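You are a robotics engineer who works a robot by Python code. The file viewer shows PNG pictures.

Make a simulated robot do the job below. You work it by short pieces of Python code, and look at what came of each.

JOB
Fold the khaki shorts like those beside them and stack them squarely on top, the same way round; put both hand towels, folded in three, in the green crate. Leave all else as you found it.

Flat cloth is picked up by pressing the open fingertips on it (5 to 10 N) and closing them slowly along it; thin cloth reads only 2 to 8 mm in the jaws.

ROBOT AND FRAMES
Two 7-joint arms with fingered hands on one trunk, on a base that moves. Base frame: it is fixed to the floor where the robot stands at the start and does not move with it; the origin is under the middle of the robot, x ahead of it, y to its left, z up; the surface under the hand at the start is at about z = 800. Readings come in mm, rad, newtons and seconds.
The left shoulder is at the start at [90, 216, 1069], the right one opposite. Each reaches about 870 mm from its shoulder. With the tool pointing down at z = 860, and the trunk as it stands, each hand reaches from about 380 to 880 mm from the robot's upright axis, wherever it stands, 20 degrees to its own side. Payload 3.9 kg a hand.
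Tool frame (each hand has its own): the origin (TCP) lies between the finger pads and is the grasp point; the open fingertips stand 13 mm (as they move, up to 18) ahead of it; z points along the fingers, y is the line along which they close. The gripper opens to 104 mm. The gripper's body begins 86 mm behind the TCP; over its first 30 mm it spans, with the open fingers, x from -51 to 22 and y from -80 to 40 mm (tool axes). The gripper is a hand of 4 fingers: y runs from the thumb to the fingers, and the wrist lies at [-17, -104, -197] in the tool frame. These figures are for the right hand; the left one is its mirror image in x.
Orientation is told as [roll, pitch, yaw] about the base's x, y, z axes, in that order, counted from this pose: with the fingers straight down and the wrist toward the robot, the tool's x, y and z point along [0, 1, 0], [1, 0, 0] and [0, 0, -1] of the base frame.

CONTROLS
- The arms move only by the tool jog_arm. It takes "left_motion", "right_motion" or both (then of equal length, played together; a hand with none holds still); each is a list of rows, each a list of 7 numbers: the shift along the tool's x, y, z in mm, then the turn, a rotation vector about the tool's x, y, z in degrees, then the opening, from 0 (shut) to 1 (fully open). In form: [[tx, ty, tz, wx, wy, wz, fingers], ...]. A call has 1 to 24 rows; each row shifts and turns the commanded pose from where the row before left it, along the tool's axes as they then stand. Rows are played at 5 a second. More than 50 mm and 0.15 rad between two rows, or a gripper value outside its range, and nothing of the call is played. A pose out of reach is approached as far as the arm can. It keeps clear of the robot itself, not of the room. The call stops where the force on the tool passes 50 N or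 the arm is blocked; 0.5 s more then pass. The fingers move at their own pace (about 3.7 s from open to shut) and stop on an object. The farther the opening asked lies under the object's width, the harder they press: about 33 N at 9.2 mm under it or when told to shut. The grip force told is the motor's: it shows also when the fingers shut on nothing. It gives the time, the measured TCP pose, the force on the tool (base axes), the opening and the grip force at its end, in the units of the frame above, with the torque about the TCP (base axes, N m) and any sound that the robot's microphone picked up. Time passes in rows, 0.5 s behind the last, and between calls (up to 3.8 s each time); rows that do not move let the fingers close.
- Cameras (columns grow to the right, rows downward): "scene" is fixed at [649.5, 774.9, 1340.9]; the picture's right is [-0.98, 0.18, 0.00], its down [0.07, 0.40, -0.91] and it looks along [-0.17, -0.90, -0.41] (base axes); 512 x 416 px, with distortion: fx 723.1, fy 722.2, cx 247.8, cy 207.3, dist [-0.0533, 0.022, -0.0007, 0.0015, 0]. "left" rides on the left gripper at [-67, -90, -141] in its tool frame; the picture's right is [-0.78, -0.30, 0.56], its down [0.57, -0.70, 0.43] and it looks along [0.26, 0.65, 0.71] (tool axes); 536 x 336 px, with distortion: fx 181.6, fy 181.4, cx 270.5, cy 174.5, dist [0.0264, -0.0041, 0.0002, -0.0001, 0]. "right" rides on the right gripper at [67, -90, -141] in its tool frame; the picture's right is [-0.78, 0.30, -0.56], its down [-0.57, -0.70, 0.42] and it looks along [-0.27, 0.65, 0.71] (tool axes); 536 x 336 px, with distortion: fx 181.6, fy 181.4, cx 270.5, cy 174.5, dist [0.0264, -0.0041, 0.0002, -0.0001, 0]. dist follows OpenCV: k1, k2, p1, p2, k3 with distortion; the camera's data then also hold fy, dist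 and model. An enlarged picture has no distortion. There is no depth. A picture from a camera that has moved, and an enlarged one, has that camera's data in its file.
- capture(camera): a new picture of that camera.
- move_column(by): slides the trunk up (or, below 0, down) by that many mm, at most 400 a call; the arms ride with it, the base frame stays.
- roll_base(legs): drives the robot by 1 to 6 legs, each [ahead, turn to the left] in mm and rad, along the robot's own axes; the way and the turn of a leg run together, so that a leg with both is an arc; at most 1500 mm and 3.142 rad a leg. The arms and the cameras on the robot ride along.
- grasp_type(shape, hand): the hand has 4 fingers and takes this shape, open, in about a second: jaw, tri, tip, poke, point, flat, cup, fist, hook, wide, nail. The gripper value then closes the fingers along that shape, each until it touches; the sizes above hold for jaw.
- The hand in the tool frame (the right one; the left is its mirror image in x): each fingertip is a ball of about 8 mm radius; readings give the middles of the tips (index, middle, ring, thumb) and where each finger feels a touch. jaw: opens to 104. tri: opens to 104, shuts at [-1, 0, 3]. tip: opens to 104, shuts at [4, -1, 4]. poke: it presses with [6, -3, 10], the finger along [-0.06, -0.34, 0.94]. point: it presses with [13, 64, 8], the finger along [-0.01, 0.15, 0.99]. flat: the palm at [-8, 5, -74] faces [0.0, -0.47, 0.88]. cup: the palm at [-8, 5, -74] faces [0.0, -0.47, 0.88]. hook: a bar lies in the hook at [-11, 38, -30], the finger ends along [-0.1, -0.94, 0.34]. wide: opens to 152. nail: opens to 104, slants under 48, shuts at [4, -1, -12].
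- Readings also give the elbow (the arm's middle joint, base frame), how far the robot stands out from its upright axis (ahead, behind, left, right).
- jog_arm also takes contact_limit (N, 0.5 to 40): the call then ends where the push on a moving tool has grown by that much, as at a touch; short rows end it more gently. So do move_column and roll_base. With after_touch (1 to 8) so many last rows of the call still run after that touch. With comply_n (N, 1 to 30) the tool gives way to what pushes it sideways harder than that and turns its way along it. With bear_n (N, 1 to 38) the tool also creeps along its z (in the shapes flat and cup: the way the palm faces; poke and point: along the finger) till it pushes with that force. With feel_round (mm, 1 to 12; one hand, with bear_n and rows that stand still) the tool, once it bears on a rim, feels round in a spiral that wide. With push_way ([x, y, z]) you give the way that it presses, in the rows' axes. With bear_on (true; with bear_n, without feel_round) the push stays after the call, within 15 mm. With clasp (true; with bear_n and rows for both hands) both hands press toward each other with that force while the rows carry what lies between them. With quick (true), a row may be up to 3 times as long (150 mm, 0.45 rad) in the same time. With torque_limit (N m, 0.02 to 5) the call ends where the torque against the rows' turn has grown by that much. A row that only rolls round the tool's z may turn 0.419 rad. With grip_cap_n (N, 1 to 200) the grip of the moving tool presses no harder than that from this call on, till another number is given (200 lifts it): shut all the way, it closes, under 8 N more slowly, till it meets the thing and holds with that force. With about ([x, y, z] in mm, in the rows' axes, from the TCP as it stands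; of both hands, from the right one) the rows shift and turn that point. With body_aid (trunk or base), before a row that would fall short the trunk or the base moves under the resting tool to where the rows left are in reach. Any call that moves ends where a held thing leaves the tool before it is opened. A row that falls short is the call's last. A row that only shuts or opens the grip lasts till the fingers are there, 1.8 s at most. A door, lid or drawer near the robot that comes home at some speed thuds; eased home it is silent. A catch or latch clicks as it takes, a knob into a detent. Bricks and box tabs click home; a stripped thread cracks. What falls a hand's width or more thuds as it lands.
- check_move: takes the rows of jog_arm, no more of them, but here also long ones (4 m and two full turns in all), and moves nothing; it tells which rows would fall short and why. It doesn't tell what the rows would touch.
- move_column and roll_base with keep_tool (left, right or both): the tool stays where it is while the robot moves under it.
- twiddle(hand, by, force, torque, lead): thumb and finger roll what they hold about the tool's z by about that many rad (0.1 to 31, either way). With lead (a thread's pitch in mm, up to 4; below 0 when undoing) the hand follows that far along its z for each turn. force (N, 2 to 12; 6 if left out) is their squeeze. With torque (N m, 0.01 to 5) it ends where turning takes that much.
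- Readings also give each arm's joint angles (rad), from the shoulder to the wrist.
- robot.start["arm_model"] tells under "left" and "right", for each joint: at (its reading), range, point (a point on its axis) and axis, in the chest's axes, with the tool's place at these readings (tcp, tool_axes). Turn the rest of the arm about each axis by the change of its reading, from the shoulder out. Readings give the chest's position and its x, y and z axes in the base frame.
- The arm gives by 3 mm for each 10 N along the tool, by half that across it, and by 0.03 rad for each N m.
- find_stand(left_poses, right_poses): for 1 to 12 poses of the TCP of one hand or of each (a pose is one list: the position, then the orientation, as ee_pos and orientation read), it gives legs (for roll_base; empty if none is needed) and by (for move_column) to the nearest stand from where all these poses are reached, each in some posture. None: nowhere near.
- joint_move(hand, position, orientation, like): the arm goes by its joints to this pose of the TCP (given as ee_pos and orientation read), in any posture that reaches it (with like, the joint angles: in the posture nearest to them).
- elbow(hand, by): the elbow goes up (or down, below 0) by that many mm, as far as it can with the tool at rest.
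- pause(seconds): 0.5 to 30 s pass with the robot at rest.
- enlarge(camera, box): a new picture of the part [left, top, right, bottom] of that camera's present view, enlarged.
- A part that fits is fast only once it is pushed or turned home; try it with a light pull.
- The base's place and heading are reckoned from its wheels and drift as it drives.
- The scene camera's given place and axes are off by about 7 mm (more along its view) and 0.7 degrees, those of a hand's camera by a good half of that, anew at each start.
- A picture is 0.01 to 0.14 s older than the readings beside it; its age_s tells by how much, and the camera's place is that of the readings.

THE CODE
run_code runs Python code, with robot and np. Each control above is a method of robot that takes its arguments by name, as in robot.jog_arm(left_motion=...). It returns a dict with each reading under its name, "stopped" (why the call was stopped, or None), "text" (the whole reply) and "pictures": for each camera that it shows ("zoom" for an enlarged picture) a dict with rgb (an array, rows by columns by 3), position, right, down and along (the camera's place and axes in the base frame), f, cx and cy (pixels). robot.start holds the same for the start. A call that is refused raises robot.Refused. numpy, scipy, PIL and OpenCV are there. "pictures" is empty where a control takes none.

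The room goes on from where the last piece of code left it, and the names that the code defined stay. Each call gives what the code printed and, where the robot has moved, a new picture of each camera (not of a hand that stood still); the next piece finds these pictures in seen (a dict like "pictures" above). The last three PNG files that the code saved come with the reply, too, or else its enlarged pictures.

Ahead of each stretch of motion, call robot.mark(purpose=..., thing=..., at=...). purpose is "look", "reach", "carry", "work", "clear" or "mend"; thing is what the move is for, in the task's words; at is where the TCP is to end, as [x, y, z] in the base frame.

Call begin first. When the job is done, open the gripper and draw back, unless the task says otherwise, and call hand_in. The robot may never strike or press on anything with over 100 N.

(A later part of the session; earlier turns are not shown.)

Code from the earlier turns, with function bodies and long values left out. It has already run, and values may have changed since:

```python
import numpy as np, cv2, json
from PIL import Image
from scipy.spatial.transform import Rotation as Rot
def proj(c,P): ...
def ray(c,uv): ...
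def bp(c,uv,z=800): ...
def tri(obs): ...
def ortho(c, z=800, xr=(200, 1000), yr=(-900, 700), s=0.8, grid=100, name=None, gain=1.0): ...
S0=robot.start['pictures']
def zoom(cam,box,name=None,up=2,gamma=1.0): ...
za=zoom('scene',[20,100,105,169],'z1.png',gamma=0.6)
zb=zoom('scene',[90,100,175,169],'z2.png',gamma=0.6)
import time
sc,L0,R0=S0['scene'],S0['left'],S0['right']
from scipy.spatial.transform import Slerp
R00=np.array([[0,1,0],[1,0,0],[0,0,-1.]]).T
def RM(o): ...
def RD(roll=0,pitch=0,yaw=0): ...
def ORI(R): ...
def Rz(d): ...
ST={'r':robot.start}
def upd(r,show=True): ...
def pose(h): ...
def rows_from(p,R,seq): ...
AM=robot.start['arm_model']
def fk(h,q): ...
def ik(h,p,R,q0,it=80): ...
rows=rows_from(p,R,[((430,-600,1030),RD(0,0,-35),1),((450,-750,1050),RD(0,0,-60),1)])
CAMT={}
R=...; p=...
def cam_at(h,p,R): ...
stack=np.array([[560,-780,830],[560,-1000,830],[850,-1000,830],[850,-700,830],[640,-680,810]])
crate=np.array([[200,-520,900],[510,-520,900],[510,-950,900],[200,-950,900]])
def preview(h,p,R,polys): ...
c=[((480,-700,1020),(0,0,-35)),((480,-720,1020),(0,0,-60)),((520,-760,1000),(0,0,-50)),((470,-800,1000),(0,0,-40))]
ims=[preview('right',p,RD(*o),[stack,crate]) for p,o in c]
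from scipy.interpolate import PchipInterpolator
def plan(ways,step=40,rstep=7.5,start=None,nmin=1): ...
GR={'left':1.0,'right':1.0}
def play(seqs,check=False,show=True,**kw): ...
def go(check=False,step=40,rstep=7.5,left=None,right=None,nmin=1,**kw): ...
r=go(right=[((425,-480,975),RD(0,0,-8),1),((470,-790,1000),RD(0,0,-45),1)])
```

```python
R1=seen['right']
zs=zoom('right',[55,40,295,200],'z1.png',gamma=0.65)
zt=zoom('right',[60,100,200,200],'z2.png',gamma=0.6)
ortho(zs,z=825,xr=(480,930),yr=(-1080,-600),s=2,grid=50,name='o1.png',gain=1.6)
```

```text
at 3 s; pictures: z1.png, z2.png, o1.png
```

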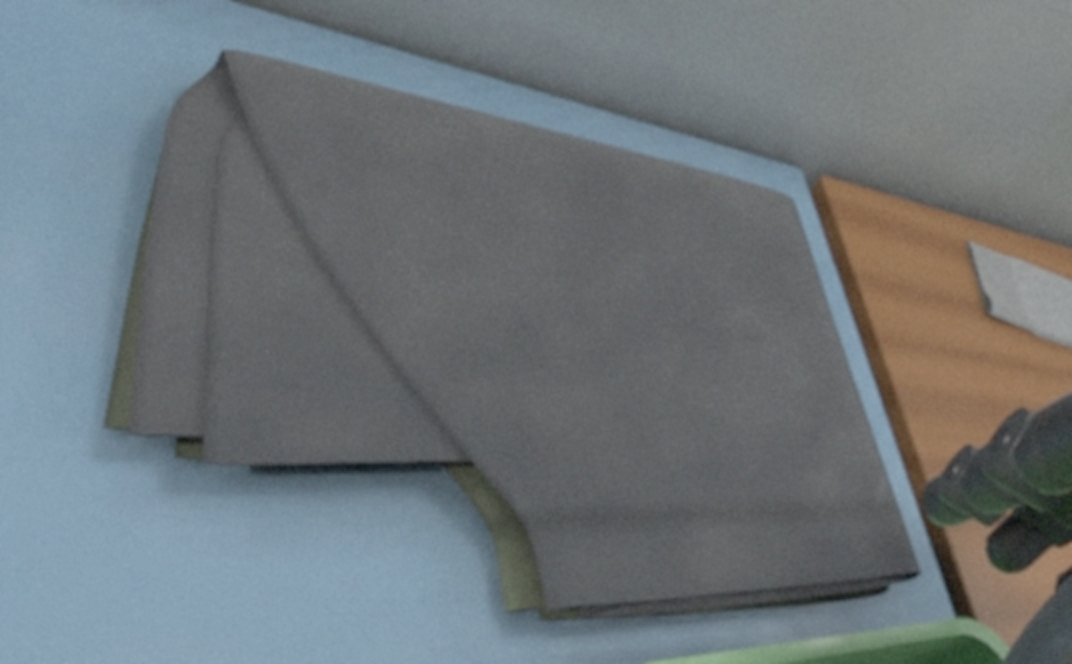

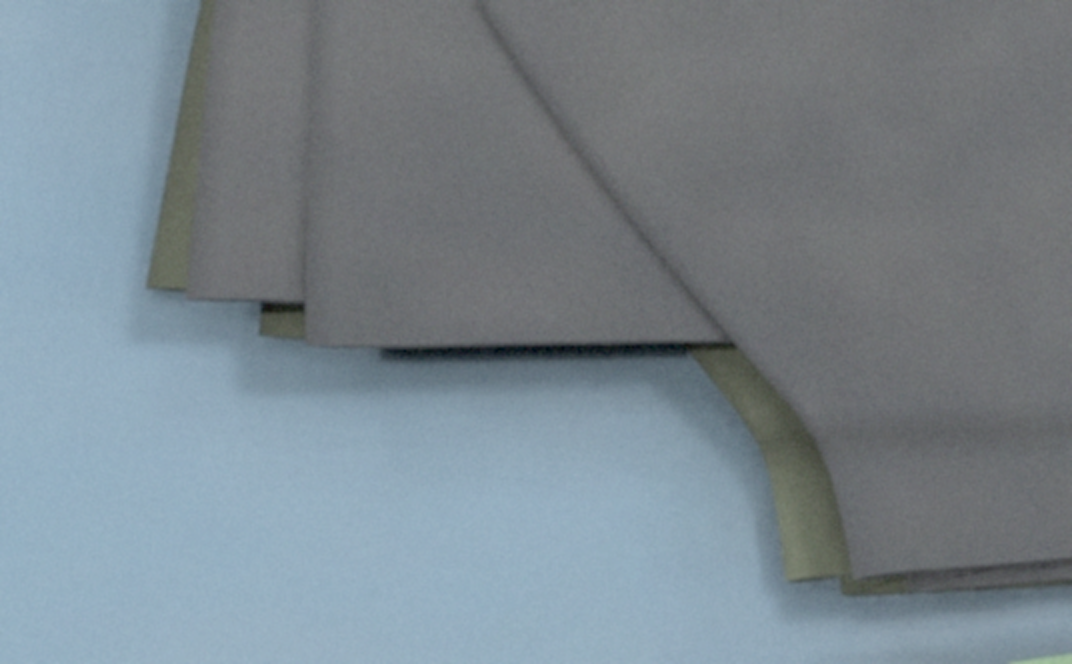

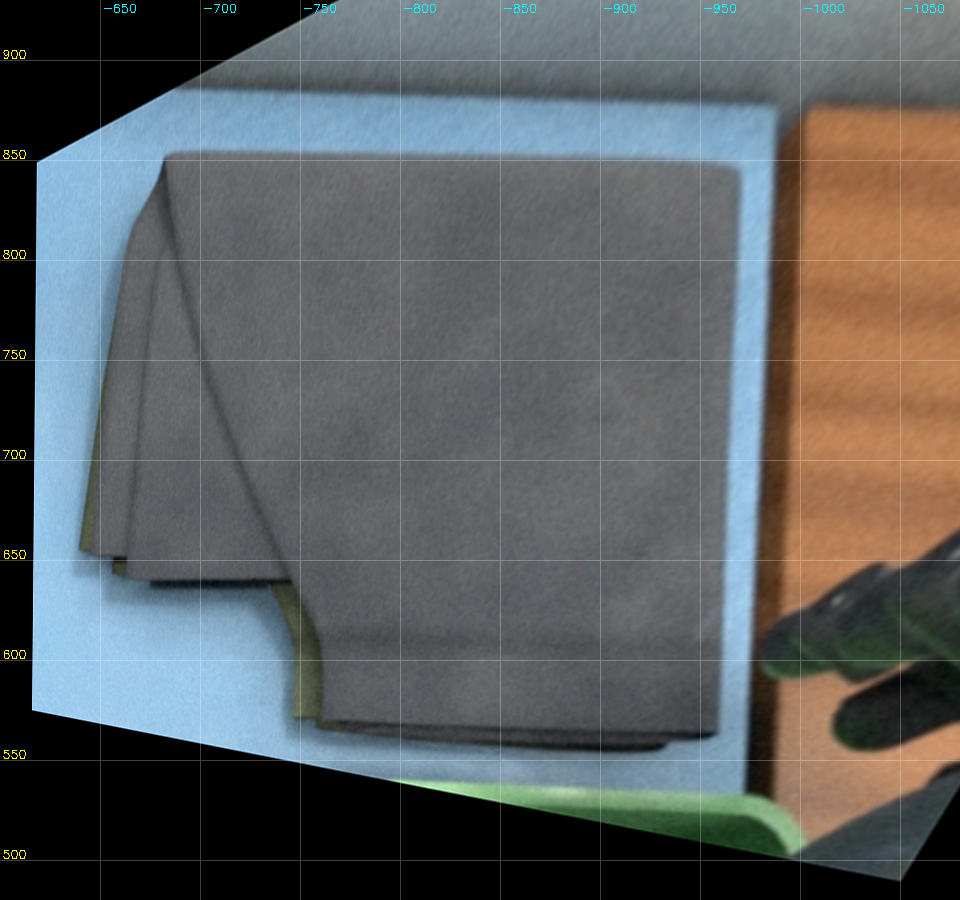

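```python
def h2(u): return (u[0]/2-.25,u[1]/2-.25)
for n,a,ua,ub in[('foldL',za,(145,645),(224,52)),('waistL',zb,(848,462),(543,610)),('foldR',za,(325,182),(793,197)),('leg2',zb,(465,665),(207,462)),('leg1',zb,(392,724),(135,433)),('olive leg2',zb,(405,773),(177,455)),('olive waist',zb,(800,566),(507,610)),('table corner',za,(20,275),(803,170)),('wood',za,(28,248),(822,177))]:
    print(n,tri([(a,h2(ua)),(zs,h2(ub))]))
ortho(R1,z=880,xr=(150,650),yr=(-1100,-450),s=1.5,grid=50,name='o1.png',gain=1.3)
zq=zoom('scene',[165,70,355,224],'z1.png',gamma=0.8)
zw=zoom('right',[150,20,330,130],'z2.png',gamma=0.8)
```

```text
foldL (array([ 833.5, -682.8,  838.8]), array([0.3, 0.3]))
waistL (array([ 565.2, -757.6,  831.8]), array([1.9, 1.9]))
foldR (array([ 822.2, -953.9,  842.6]), array([1.3, 1.3]))
leg2 (array([ 637.4, -664.1,  829.6]), array([0.8, 0.8]))
leg1 (array([ 650.9, -646.7,  826. ]), array([1.1, 1.1]))
olive leg2 (array([ 649.4, -655.6,  813.7]), array([1.2, 1.2]))
olive waist (array([ 574.6, -748.9,  814.7]), array([1., 1.]))
table corner (array([  889.7, -1000. ,   812.9]), array([1.4, 1.4]))
wood (array([  889.3, -1016.8,   812.8]), array([0.5, 0.5]))
at 3 s; pictures: o1.png, z1.png, z2.png
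```

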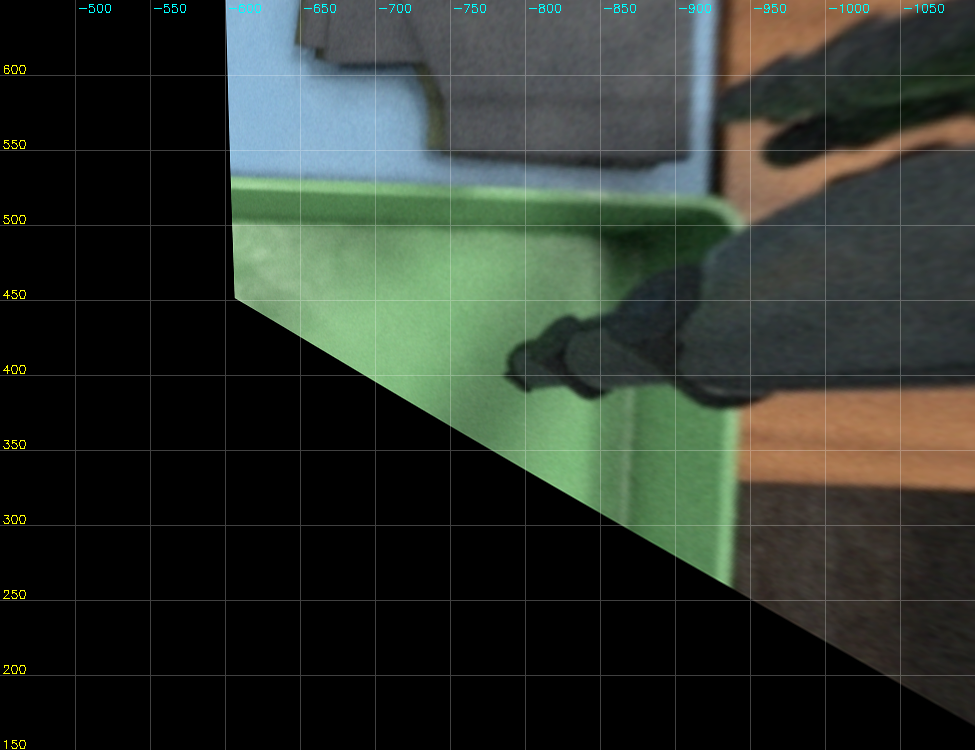

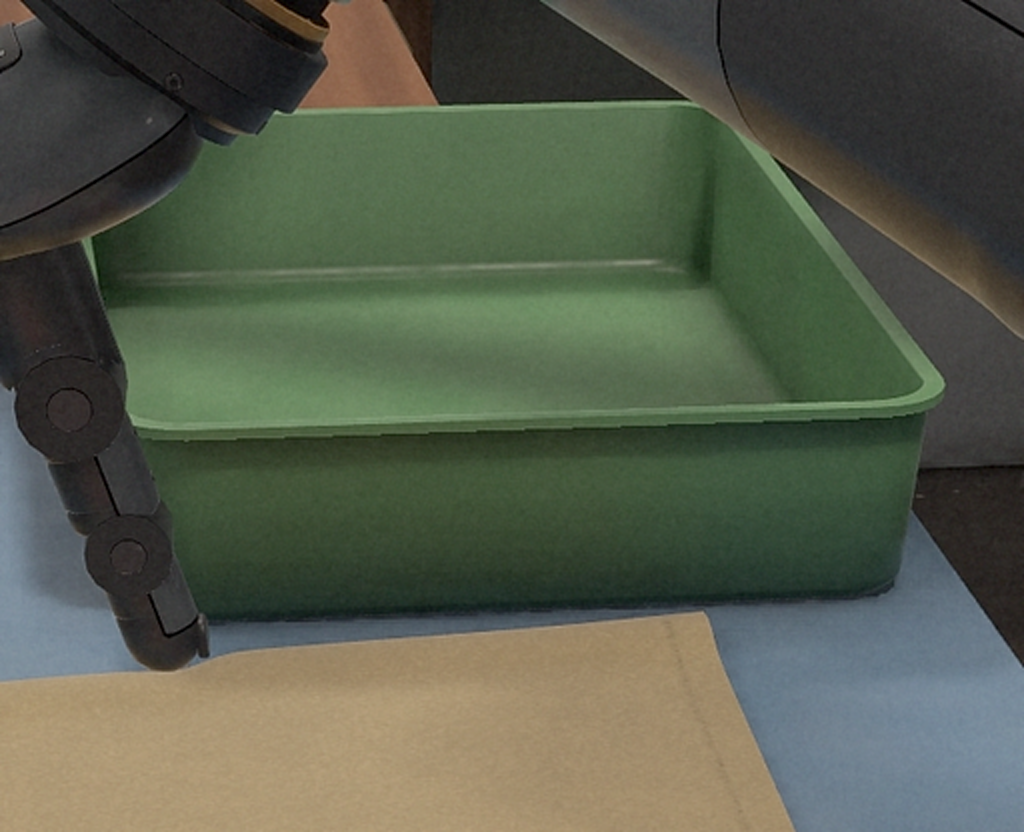

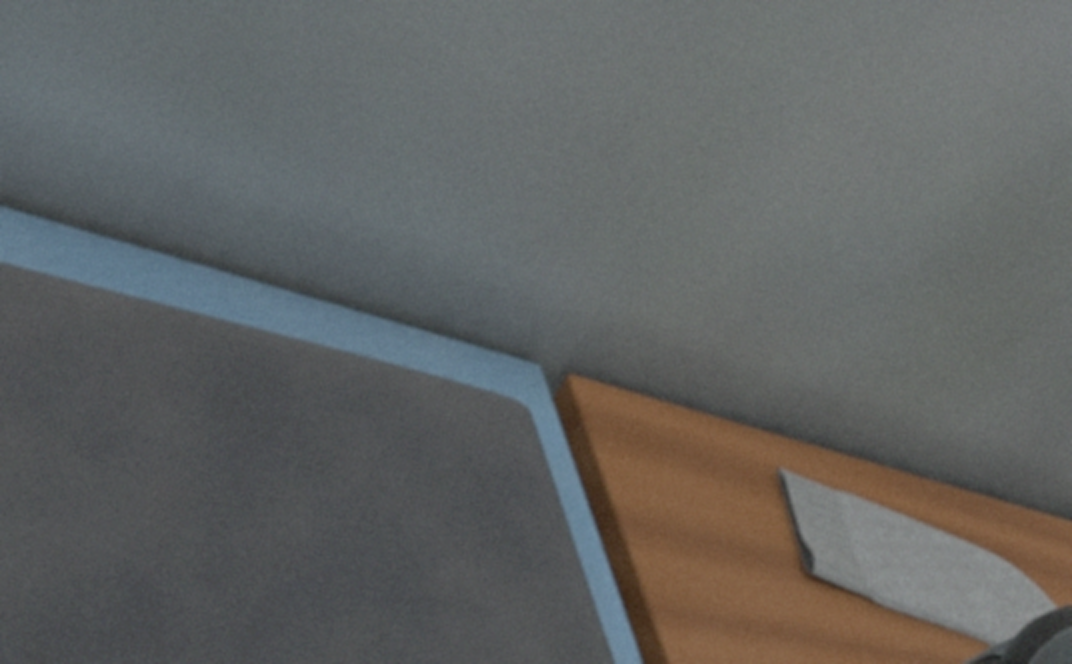

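```python
sc1=seen['scene']
k1=zoom('scene',[0,180,128,284],'z1.png')
k2=zoom('left',[420,10,536,83],'z2.png')
k3=zoom('left',[280,110,420,198],'z3.png')
def P6(p,o): return [*map(float,p),*map(float,np.radians(o))]
def fs(**k):
    r=robot.find_stand(**k); print(r['text'])
fs(left_poses=[P6((780,-390,815),(0,0,-20))],right_poses=[P6((370,-465,815),(0,0,0))])
fs(left_poses=[P6((780,-390,815),(0,0,-20)),P6((800,-30,820),(0,0,0))],right_poses=[P6((370,-465,815),(0,0,0)),P6((400,105,820),(0,0,30))])
fs(left_poses=[P6((850,-770,830),(0,0,0))],right_poses=[P6((850,-950,830),(0,0,0))])
```

```text
legs: [[0.0, -0.785], [212.1, 0.0], [0.0, 0.262]]
by: 0.0
legs: [[150.0, 0.0], [0.0, -1.047]]
by: 200.0
legs: [[0.0, -1.25], [711.5, 0.0], [0.0, 1.25]]
by: 100.0
at 3 s; pictures: scene, z1.png, z2.png, z3.png
```

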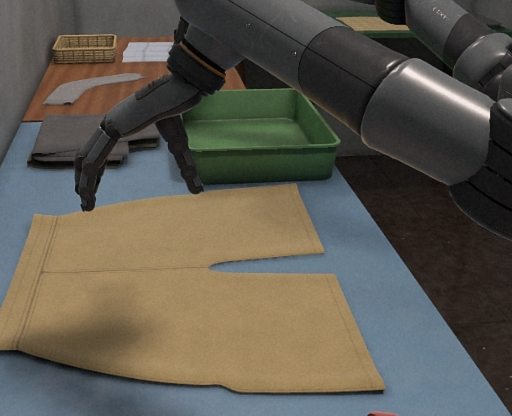

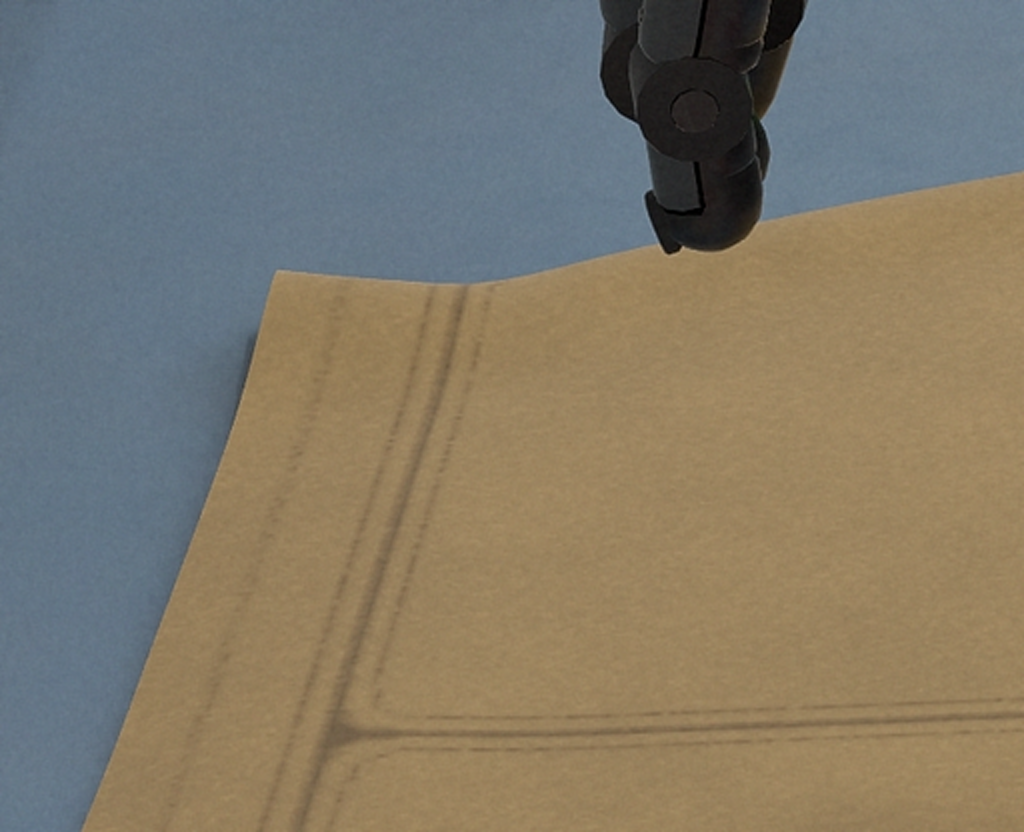

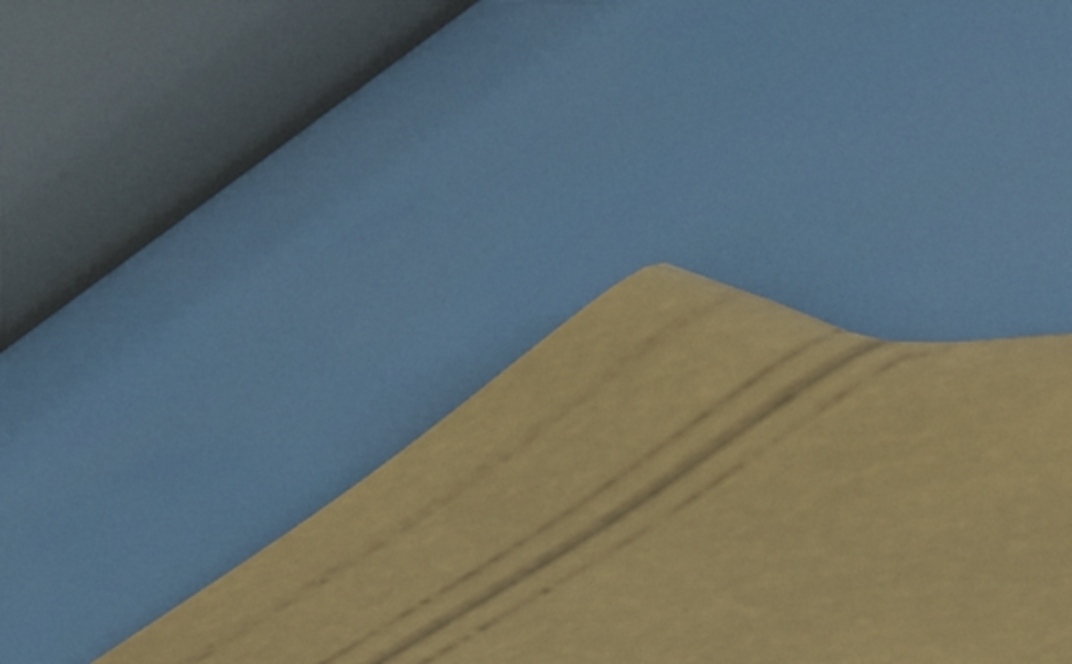

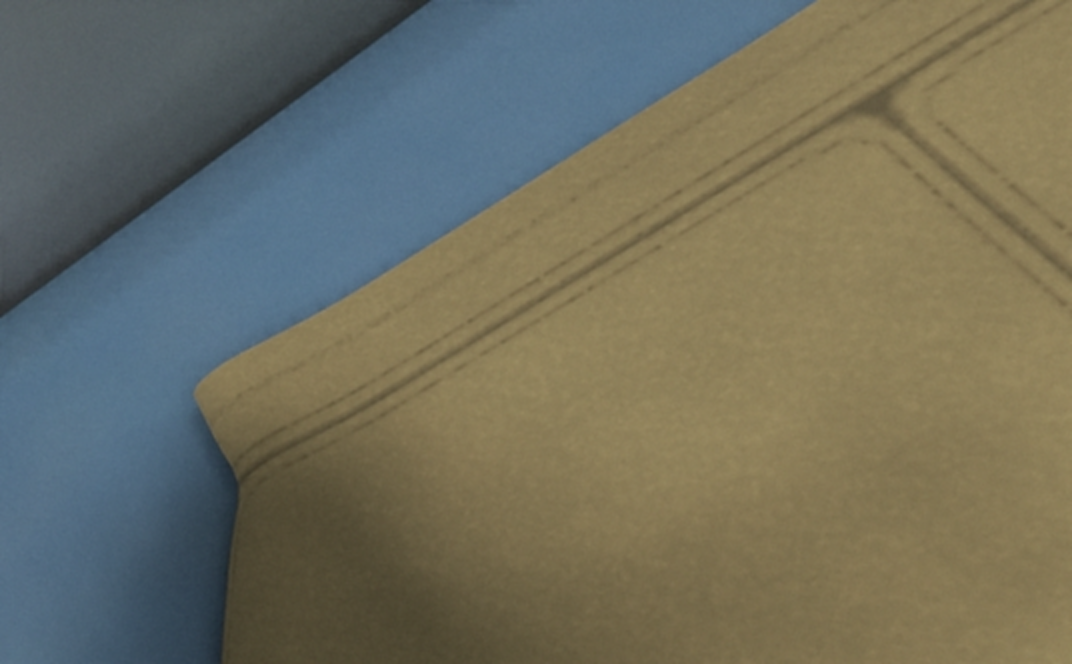

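```python
w=[((235,-520,985),RD(0,0,40),1)]
c=cam_at('right',w[0][0],w[0][1]);print(c['position'],proj(c,[[240,0,150],[0,0,150],[100,0,800],[240,0,800],[260,400,400]]))
go(right=w,check=True)
```

```text
[ 122.25249712 -526.45551782 1126.34545229] [[130.7028663  159.07585245]
 [ 52.67667197 165.93472519]
 [ 34.44002872 -12.27869904]
 [133.89241575  20.53494872]
 [113.30696166  50.10250851]]
12 rows; every row is in reach
right fingertips at the last pose, as now bent (base frame): [[273.0, -472.0, 980.0], [289.0, -489.0, 979.0], [304.0, -508.0, 984.0], [190.0, -558.0, 983.0]]
at 3 s; pictures: scene
```

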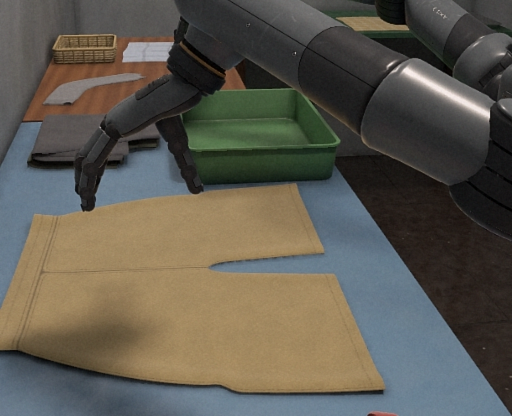

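```python
robot.mark(purpose='reach',thing='hem corner of the khaki shorts',at=[235,-520,985])
r=go(right=w)
print(r['right_joint angles'],r['right_elbow'],r['stands out'])
z=zoom('right',[0,0,268,230],'z1.png',gamma=0.6)
```

```text
t 5.7 stopped: None
  left [625.5, 12.0, 1020.9] [0.3, 0.5, 0.0] F [0.6, -0.1, -0.3] w 103.7 gf 0.1
  right [236.3, -519.8, 983.3] [-0.5, 0.0, 40.1] F [-0.2, 0.1, -0.2] w 103.7 gf 0.1
[-0.794, 0.993, 1.459, 2.101, 2.086, -1.815, -0.654] [-87.0, -462.8, 976.0] [700.0, 240.0, 390.0, 640.0]
at 6 s; pictures: scene, right, z1.png
```

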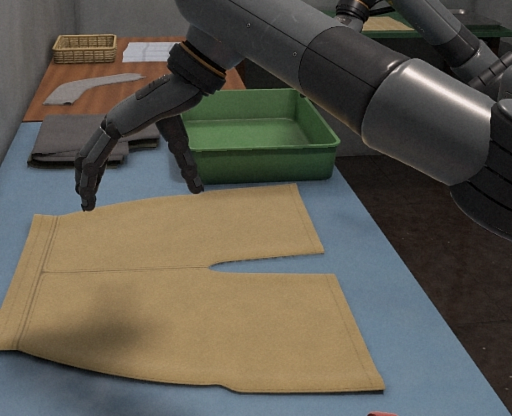

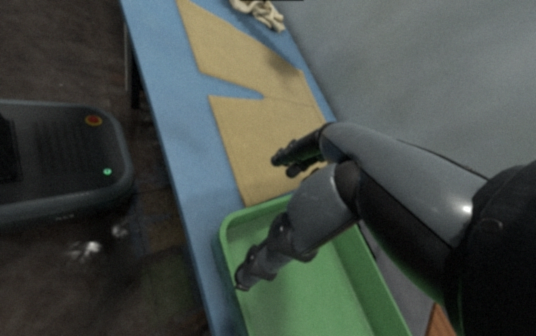

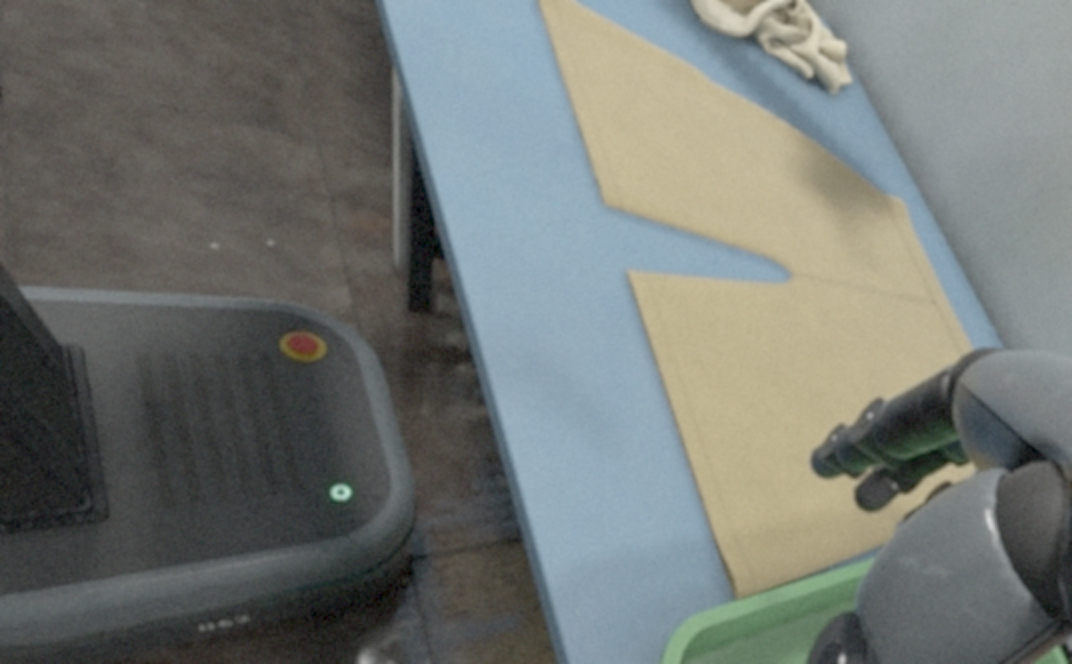

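```python
R2=seen['right']
for zz in (150,200,250,300,350):
    print(zz,bp(z,[h2((303,346)),h2((341,492)),h2((66,346)),h2((105,520)),h2((150,293)),h2((150,590)),h2((400,450))],zz)[:,:2].tolist())
print('leg',bp(z,[h2((408,310)),h2((432,310))],0))
print('edge',bp(z,[h2((385,10)),h2((470,330)),h2((565,660))],805))
print('column line',[bp(z,[h2((0,262))],zz)[0].tolist() for zz in (400,500,600)])
ortho(R2,z=808,xr=(150,950),yr=(-700,500),s=0.9,name='o1.png',gain=1.2)
ortho(R2,z=250,xr=(-400,500),yr=(-500,600),s=0.6,name='o2.png',gain=2.2)
z2=zoom('right',[150,0,330,110],'z1.png',gamma=0.8)
```

```text
150 [[149.6, 210.5], [152.6, -57.0], [-82.8, 202.3], [-70.5, -57.3], [-2.3, 298.7], [-43.8, -159.2], [237.4, 6.5]]
200 [[148.2, 172.7], [151.1, -81.1], [-72.2, 164.9], [-60.6, -81.4], [4.1, 256.4], [-35.3, -178.0], [231.5, -20.8]]
250 [[146.8, 135.0], [149.6, -105.1], [-61.7, 127.6], [-50.7, -105.4], [10.6, 214.1], [-26.7, -196.8], [225.6, -48.1]]
300 [[145.5, 97.2], [148.0, -129.1], [-51.1, 90.2], [-40.7, -129.4], [17.0, 171.8], [-18.1, -215.6], [219.7, -75.4]]
350 [[144.1, 59.4], [146.5, -153.2], [-40.6, 52.8], [-30.8, -153.4], [23.4, 129.5], [-9.6, -234.4], [213.9, -102.7]]
leg [[333.3 422.9   0. ]
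 [377.  426.9   0. ]]
edge [[ 224.9   31.7  805. ]
 [ 212.3 -269.2  805. ]
 [ 206.7 -488.3  805. ]]
column line [[-62.7, 113.8, 400.0], [-37.1, 25.5, 500.0], [-11.4, -62.7, 600.0]]
at 6 s; pictures: o1.png, o2.png, z1.png
```

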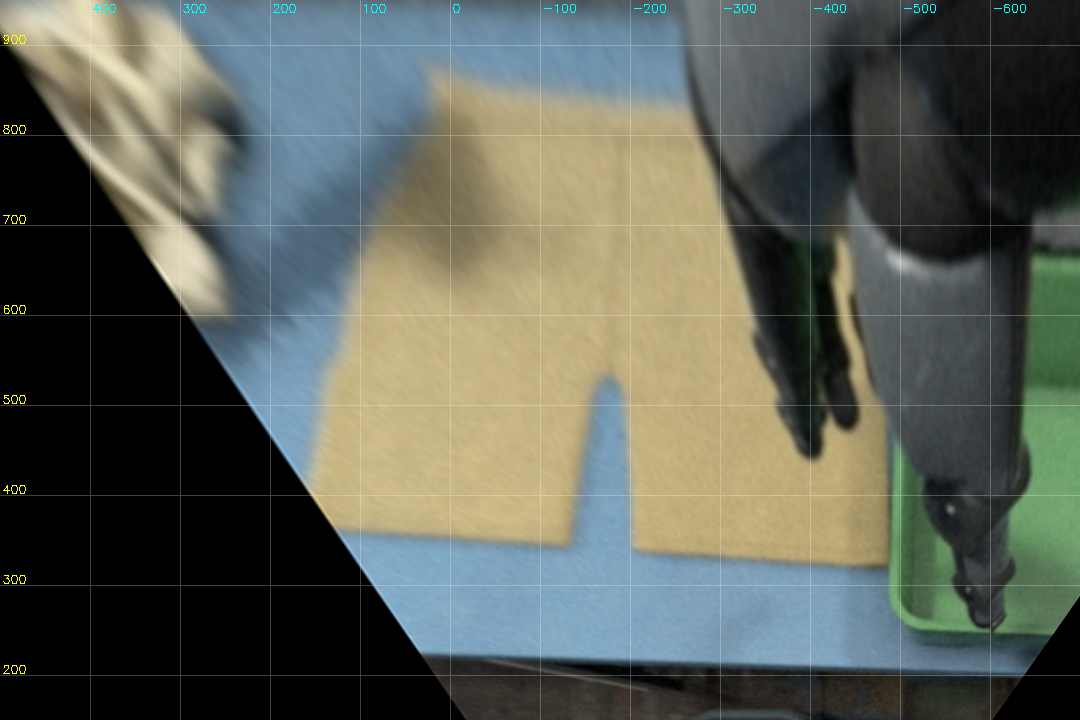

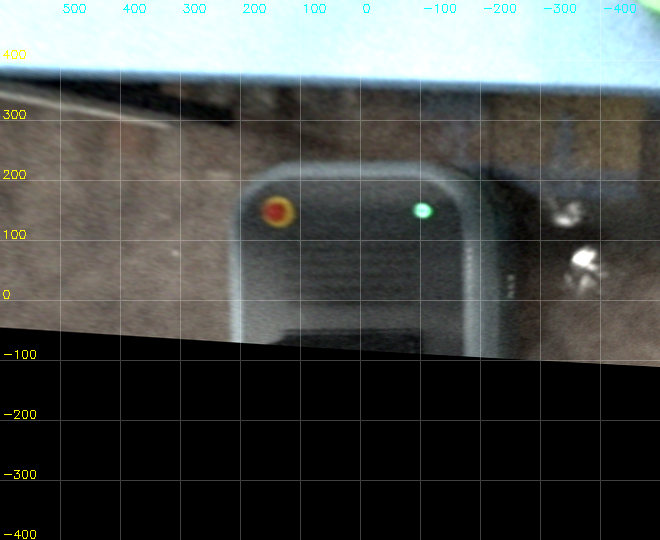

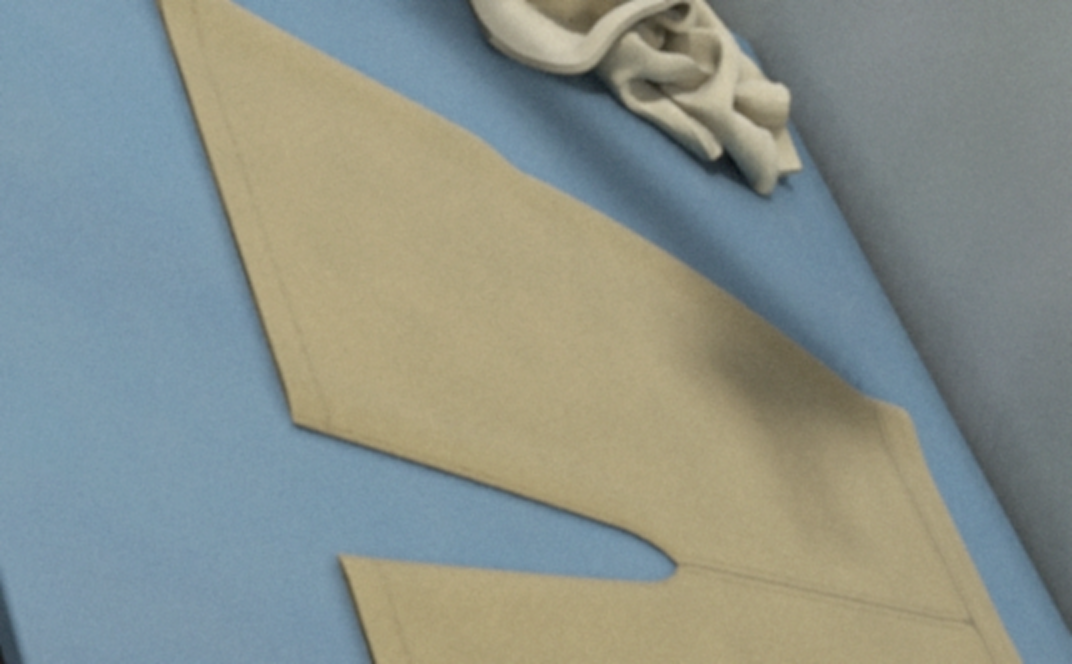

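```python
zR2a=z; zR2b=z2
k4=zoom('scene',[195,170,345,292],'z1.png')
k5=zoom('right',[200,165,300,228],'z2.png')
def crop(c,box,name,up=6,gamma=1.0):
    im=c['rgb'][box[1]:box[3],box[0]:box[2]]
    im=(255*(im/255.)**gamma).astype(np.uint8)
    Image.fromarray(cv2.resize(im,None,fx=up,fy=up,interpolation=cv2.INTER_CUBIC)).save(name)
crop(R0,(80,0,310,110),'z3.png',up=4)
```

```text
at 6 s; pictures: z1.png, z2.png, z3.png
```

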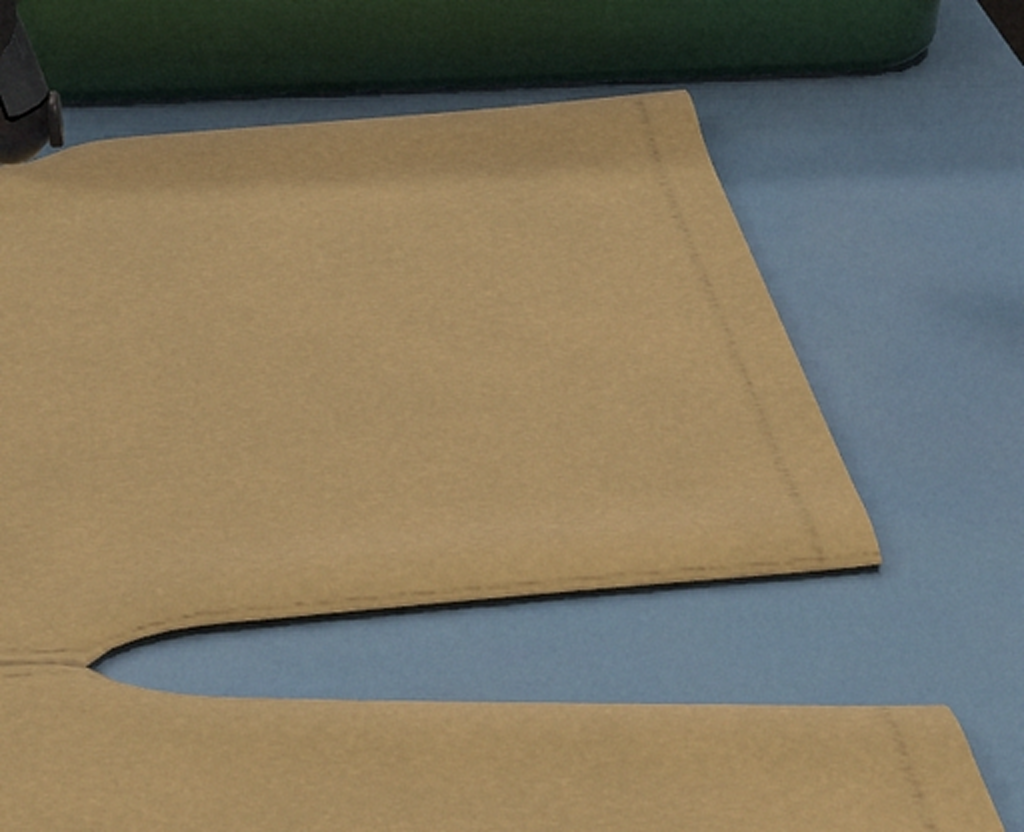

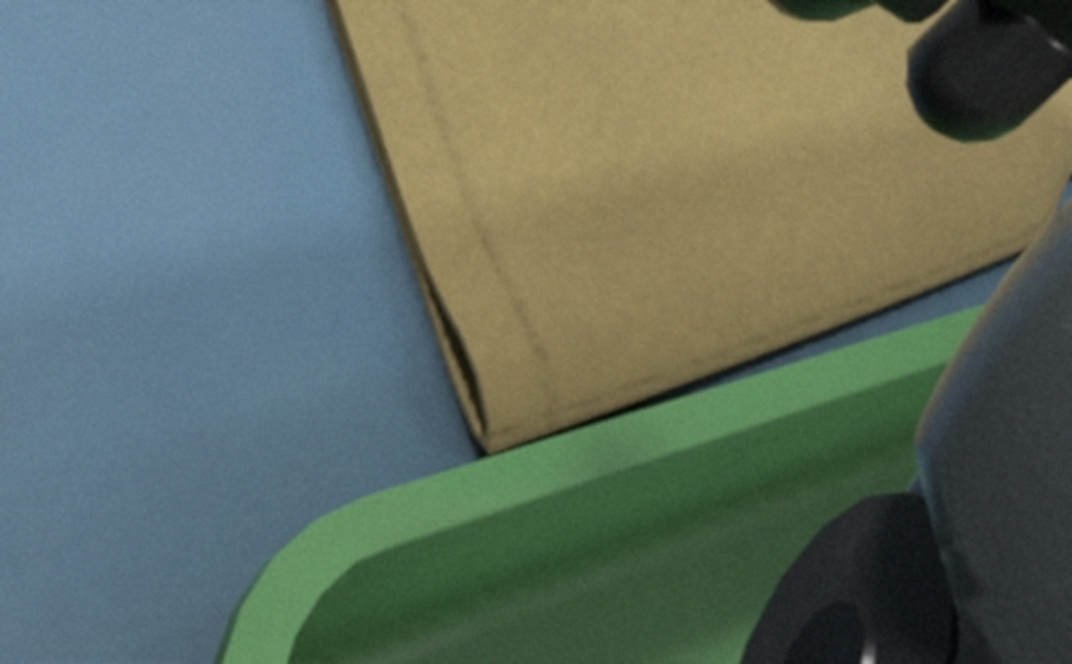

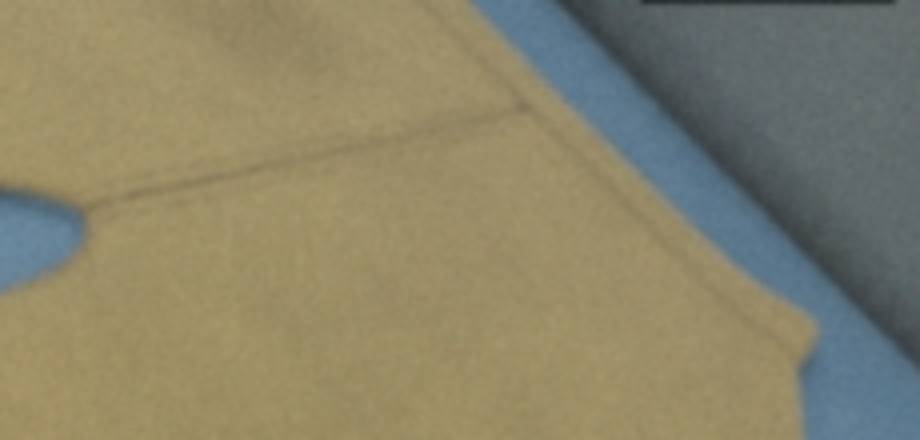

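```python
from scipy.optimize import least_squares
def tipw(r,h,i): return np.array(r[h+'_ee_pos'])+RM(r[h+'_orientation'])@np.array(r[h+'_fingertips'][i])
def c4(u): return (80+(u[0]+.5)/4-.5,(u[1]+.5)/4-.5)
OBS={ # name: [(camname, viewid, cam, uv, sigma_px)]
'ST':[('scene',0,k1,h2((340,735)),1.5),('left',0,k3,h2((880,108)),1.5),('right',2,zR2b,h2((972,622)),1.5),('right',0,R0,c4((528,106)),.7)],
'WL':[('left',0,k3,h2((195,392)),2),('right',2,zR2b,h2((906,412)),2)],
'WR':[('scene',0,k1,h2((277,270)),2),('left',0,k2,h2((660,263)),3),('right',0,R0,c4((818,322)),1)],
'BR':[('scene',0,k1,h2((466,285)),2),('left',0,k2,h2((880,342)),3)],
'CR':[('scene',0,k4,h2((87,667)),1.5),('right',2,zR2b,h2((678,567)),1.5),('right',0,R0,c4((86,210)),1.5)],
'HRi':[('scene',0,k4,h2((881,564)),1.5),('right',2,zR2b,h2((341,556)),1.5)],
'HLi':[('scene',0,k4,h2((950,707)),2),('right',2,zR2b,h2((294,423)),2)],
'HR':[('scene',0,k4,h2((690,91)),2),('right',2,k5,h2((490,445)),4)],
}
for n,a,ua,ub in[('foldL',za,(145,645),(224,52)),('waistL',zb,(848,462),(543,610)),('foldR',za,(325,182),(793,197)),('leg2',zb,(465,665),(207,462)),('leg1',zb,(392,724),(135,433)),('olive leg2',zb,(405,773),(177,455)),('table corner',za,(20,275),(803,170)),('wood',za,(28,248),(822,177))]:
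    OBS[n]=[('scene',0,a,h2(ua),3),('right',1,zs,h2(ub),2)]
KNOWN=[(tipw(robot.start,'left',0),('scene',0,k1,h2((712,197)),8)),(tipw(robot.start,'left',3),('scene',0,zq,h2((163,635)),8)),
       (tipw(robot.start,'right',3),('scene',0,sc,(279,147.5),2)),(tipw(robot.start,'right',0),('scene',0,sc,(212,145),2.5))]
def corr(c,d):
    # d: rotation (deg) and shift (mm) in the camera's own axes
    c=dict(c);B=np.array([c['right'],c['down'],c['along']]).T
    B2=B@Rot.from_rotvec(d[:3],degrees=True).as_matrix()
    c['position']=np.asarray(c['position'])+B@d[3:6];c['right'],c['down'],c['along']=B2.T
    return c
def BA(OBS,KNOWN,extra=None):
    names=list(OBS);views=sorted({(o[0],o[1]) for v in OBS.values() for o in v if o[0]!='scene'})
    x0=np.r_[np.zeros(18),np.zeros(6*len(views)),np.concatenate([tri([(o[2],o[3]) for o in OBS[n]])[0] if len(OBS[n])>1 else bp(OBS[n][0][2],OBS[n][0][3],815)[0] for n in names])]
    ci={'scene':0,'left':6,'right':12};o0=18+6*len(views)
    def cam(x,o):
        d=x[ci[o[0]]:ci[o[0]]+6].copy()
        if o[0]!='scene': k=18+6*views.index((o[0],o[1]));d+=x[k:k+6]
        return corr(o[2],d)
    def res(x):
        r=[x[:3]/.5,x[3:6]/np.array([5,5,9]),x[6:9]/.3,x[9:12]/3,x[12:15]/.3,x[15:18]/3]
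        for i in range(len(views)): r+=[x[18+6*i:21+6*i]/.2,x[21+6*i:24+6*i]/2]
        P={n:x[o0+3*i:o0+3*i+3] for i,n in enumerate(names)}
        for n in names:
            for o in OBS[n]: r.append((proj(cam(x,o),P[n])-o[3])/o[4])
        for Q,o in KNOWN: r.append((proj(cam(x,o),Q)-o[3])/o[4])
        if extra: r.append(np.array(extra(P)))
        return np.concatenate(r)
    s=least_squares(res,x0);x=s.x
    print('cost',round(s.cost,1),{k:np.round(x[i:i+6],2).tolist() for k,i in ci.items()})
    P={n:np.round(x[o0+3*i:o0+3*i+3],1) for i,n in enumerate(names)}
    for n in names:print(n,P[n])
    return {k:x[i:i+6] for k,i in ci.items()},P
CAL,PT=BA(OBS,KNOWN,lambda P:[(P['ST'][2]-P['table corner'][2]-7)/2,(P['CR'][2]-P['table corner'][2]-6)/3,(P['HRi'][2]-P['table corner'][2]-7)/3,(P['HLi'][2]-P['table corner'][2]-7)/3])
print(bp(corr(sc,CAL['scene']),[(384,389)],PT['HR'][2]))
```

```text
cost 34.5 {'scene': [-0.41, -0.09, -0.36, 6.92, -6.42, 4.89], 'left': [0.32, -0.14, 0.0, -1.92, -3.65, 0.43], 'right': [-0.43, -0.13, 0.09, -0.47, 4.27, 1.28]}
ST [ 774.3 -209.5  810. ]
WL [829.2 -19.1 814.9]
WR [ 800.9 -399.1  822. ]
BR [ 761.9 -398.8  815.9]
CR [ 527.5 -191.   805.2]
HRi [ 338.  -210.6  804.2]
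HLi [ 341.5 -142.1  804.7]
HR [ 315.6 -492.6  807.4]
foldL [ 829.  -682.6  830.9]
waistL [ 559.8 -756.7  824.2]
foldR [ 818.6 -956.7  830.7]
leg2 [ 632.3 -662.6  822.8]
leg1 [ 645.6 -645.1  819.3]
olive leg2 [ 644.  -654.   806.9]
table corner [  886.3 -1003.2   800.1]
wood [  886.3 -1020.9   800.1]
[[363.2 134.2 807.4]]
at 6 s; pictures: none, as the robot has not moved
```

```python
def C(name,c): return corr(c,CAL[name])
SO=np.array([340,-177,0.]);SA=-4.3
def SW(u,v,z): return SO+Rz(SA)@np.array([u,v,0.])+np.array([0,0,z])
def base():
    r=ST['r'];b=r['robot x, y, heading'];return np.array([b[0],b[1],0.]),np.degrees(b[2])
def emulate(seq,stand):
    # poses as they'd look from the present stand if the robot stood at stand=(x,y,heading,dz)
    b,hd=base();Rr=Rz(hd-stand[2])
    return [(b+Rr@(np.asarray(p)-np.array([stand[0],stand[1],stand[3]])),Rr@R,g) for p,R,g in seq]
def test(stand,left=None,right=None):
    kw={}
    for h,s in(('left',left),('right',right)):
        if s: kw[h+'_motion']=rows_from(*pose(h),emulate(s,stand))
    return robot.check_move(**kw)['text']
def foldseq(ths,yl=(-65,-80),yr=(25,70)):
    L=[];Rr=[]
    for t in ths:
        a=np.radians(t)
        L.append((SW(450,-168*np.cos(a),813+150*np.sin(a)),RD(0,0,yl[0]+(yl[1]-yl[0])*t/180),.5))
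        Rr.append((SW(35,-272*np.cos(a),813+220*np.sin(a)),RD(0,0,yr[0]+(yr[1]-yr[0])*t/180),.5))
    return L,Rr
L,Rr=foldseq([0,30,60,90,110,130,150,165,180])
t0=time.time()
for st in [(100,0,-30,0),(100,0,-30,120),(100,-60,-20,120)]:
    print(st,test(st,L,Rr),round(time.time()-t0,1),'\n')
```

```text
(100, 0, -30, 0) left hand would fall short: row 1, 2, 3, 4, 5, 6, 7, 8, 9 (row 1: joint 7 at its end (1 is at the shoulder); short by 65.0 mm and 0.157 rad; another posture of the arm reaches the last pose; with body_aid the robot looks for a place from which the rows are in reach)
right hand would fall short: row 6, 7, 8, 9 (row 6: joint 2 at its end (1 is at the shoulder); short by 84.0 mm and 0.07 rad; another posture of the arm reaches the last pose; with body_aid the robot looks for a place from which the rows are in reach)
left fingertips at the last pose, as now bent (base frame): [[654.0, 262.0, 810.0], [672.0, 276.0, 809.0], [690.0, 291.0, 813.0], [586.0, 360.0, 812.0]]
right fingertips at the last pose, as now bent (base frame): [[184.0, 285.0, 813.0], [206.0, 290.0, 812.0], [230.0, 294.0, 815.0], [216.0, 169.0, 814.0]] 0.4 

(100, 0, -30, 120) left hand would fall short: row 1, 2, 3, 4, 5, 6, 7, 8, 9 (row 1: joint 7 at its end (1 is at the shoulder); short by 94.0 mm and 0.157 rad; another posture of the arm reaches the last pose; with body_aid the robot looks for a place from which the rows are in reach)
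right hand would fall short: row 3, 4, 5, 6, 7, 8, 9 (row 3: joint 4 at its end (1 is at the shoulder); short by 54.0 mm and 0.052 rad; another posture of the arm reaches the last pose; with body_aid the robot looks for a place from which the rows are in reach)
left fingertips at the last pose, as now bent (base frame): [[654.0, 261.0, 690.0], [672.0, 276.0, 689.0], [690.0, 291.0, 693.0], [586.0, 360.0, 692.0]]
right fingertips at the last pose, as now bent (base frame): [[183.0, 285.0, 693.0], [205.0, 290.0, 692.0], [229.0, 294.0, 695.0], [215.0, 170.0, 694.0]] 0.7 

(100, -60, -20, 120) left hand would fall short: row 1, 2, 3, 4, 5, 6, 7, 8, 9 (row 1: joint 7 at its end (1 is at the shoulder); short by 103.0 mm and 0.227 rad; another posture of the arm reaches the last pose; with body_aid the robot looks for a place from which the rows are in reach)
right hand would fall short: row 2, 3, 4, 5, 6, 7, 8, 9 (row 2: joint 1, 4 at its end (1 is at the shoulder); short by 59.0 mm and 0.052 rad; another posture of the arm reaches the last pose; with body_aid the robot looks for a place from which the rows are in reach)
left fingertips at the last pose, as now bent (base frame): [[668.0, 200.0, 690.0], [689.0, 210.0, 689.0], [710.0, 222.0, 693.0], [619.0, 309.0, 692.0]]
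right fingertips at the last pose, as now bent (base frame): [[209.0, 304.0, 693.0], [232.0, 305.0, 691.0], [256.0, 305.0, 695.0], [221.0, 185.0, 694.0]] 1.1
at 6 s; pictures: scene
```

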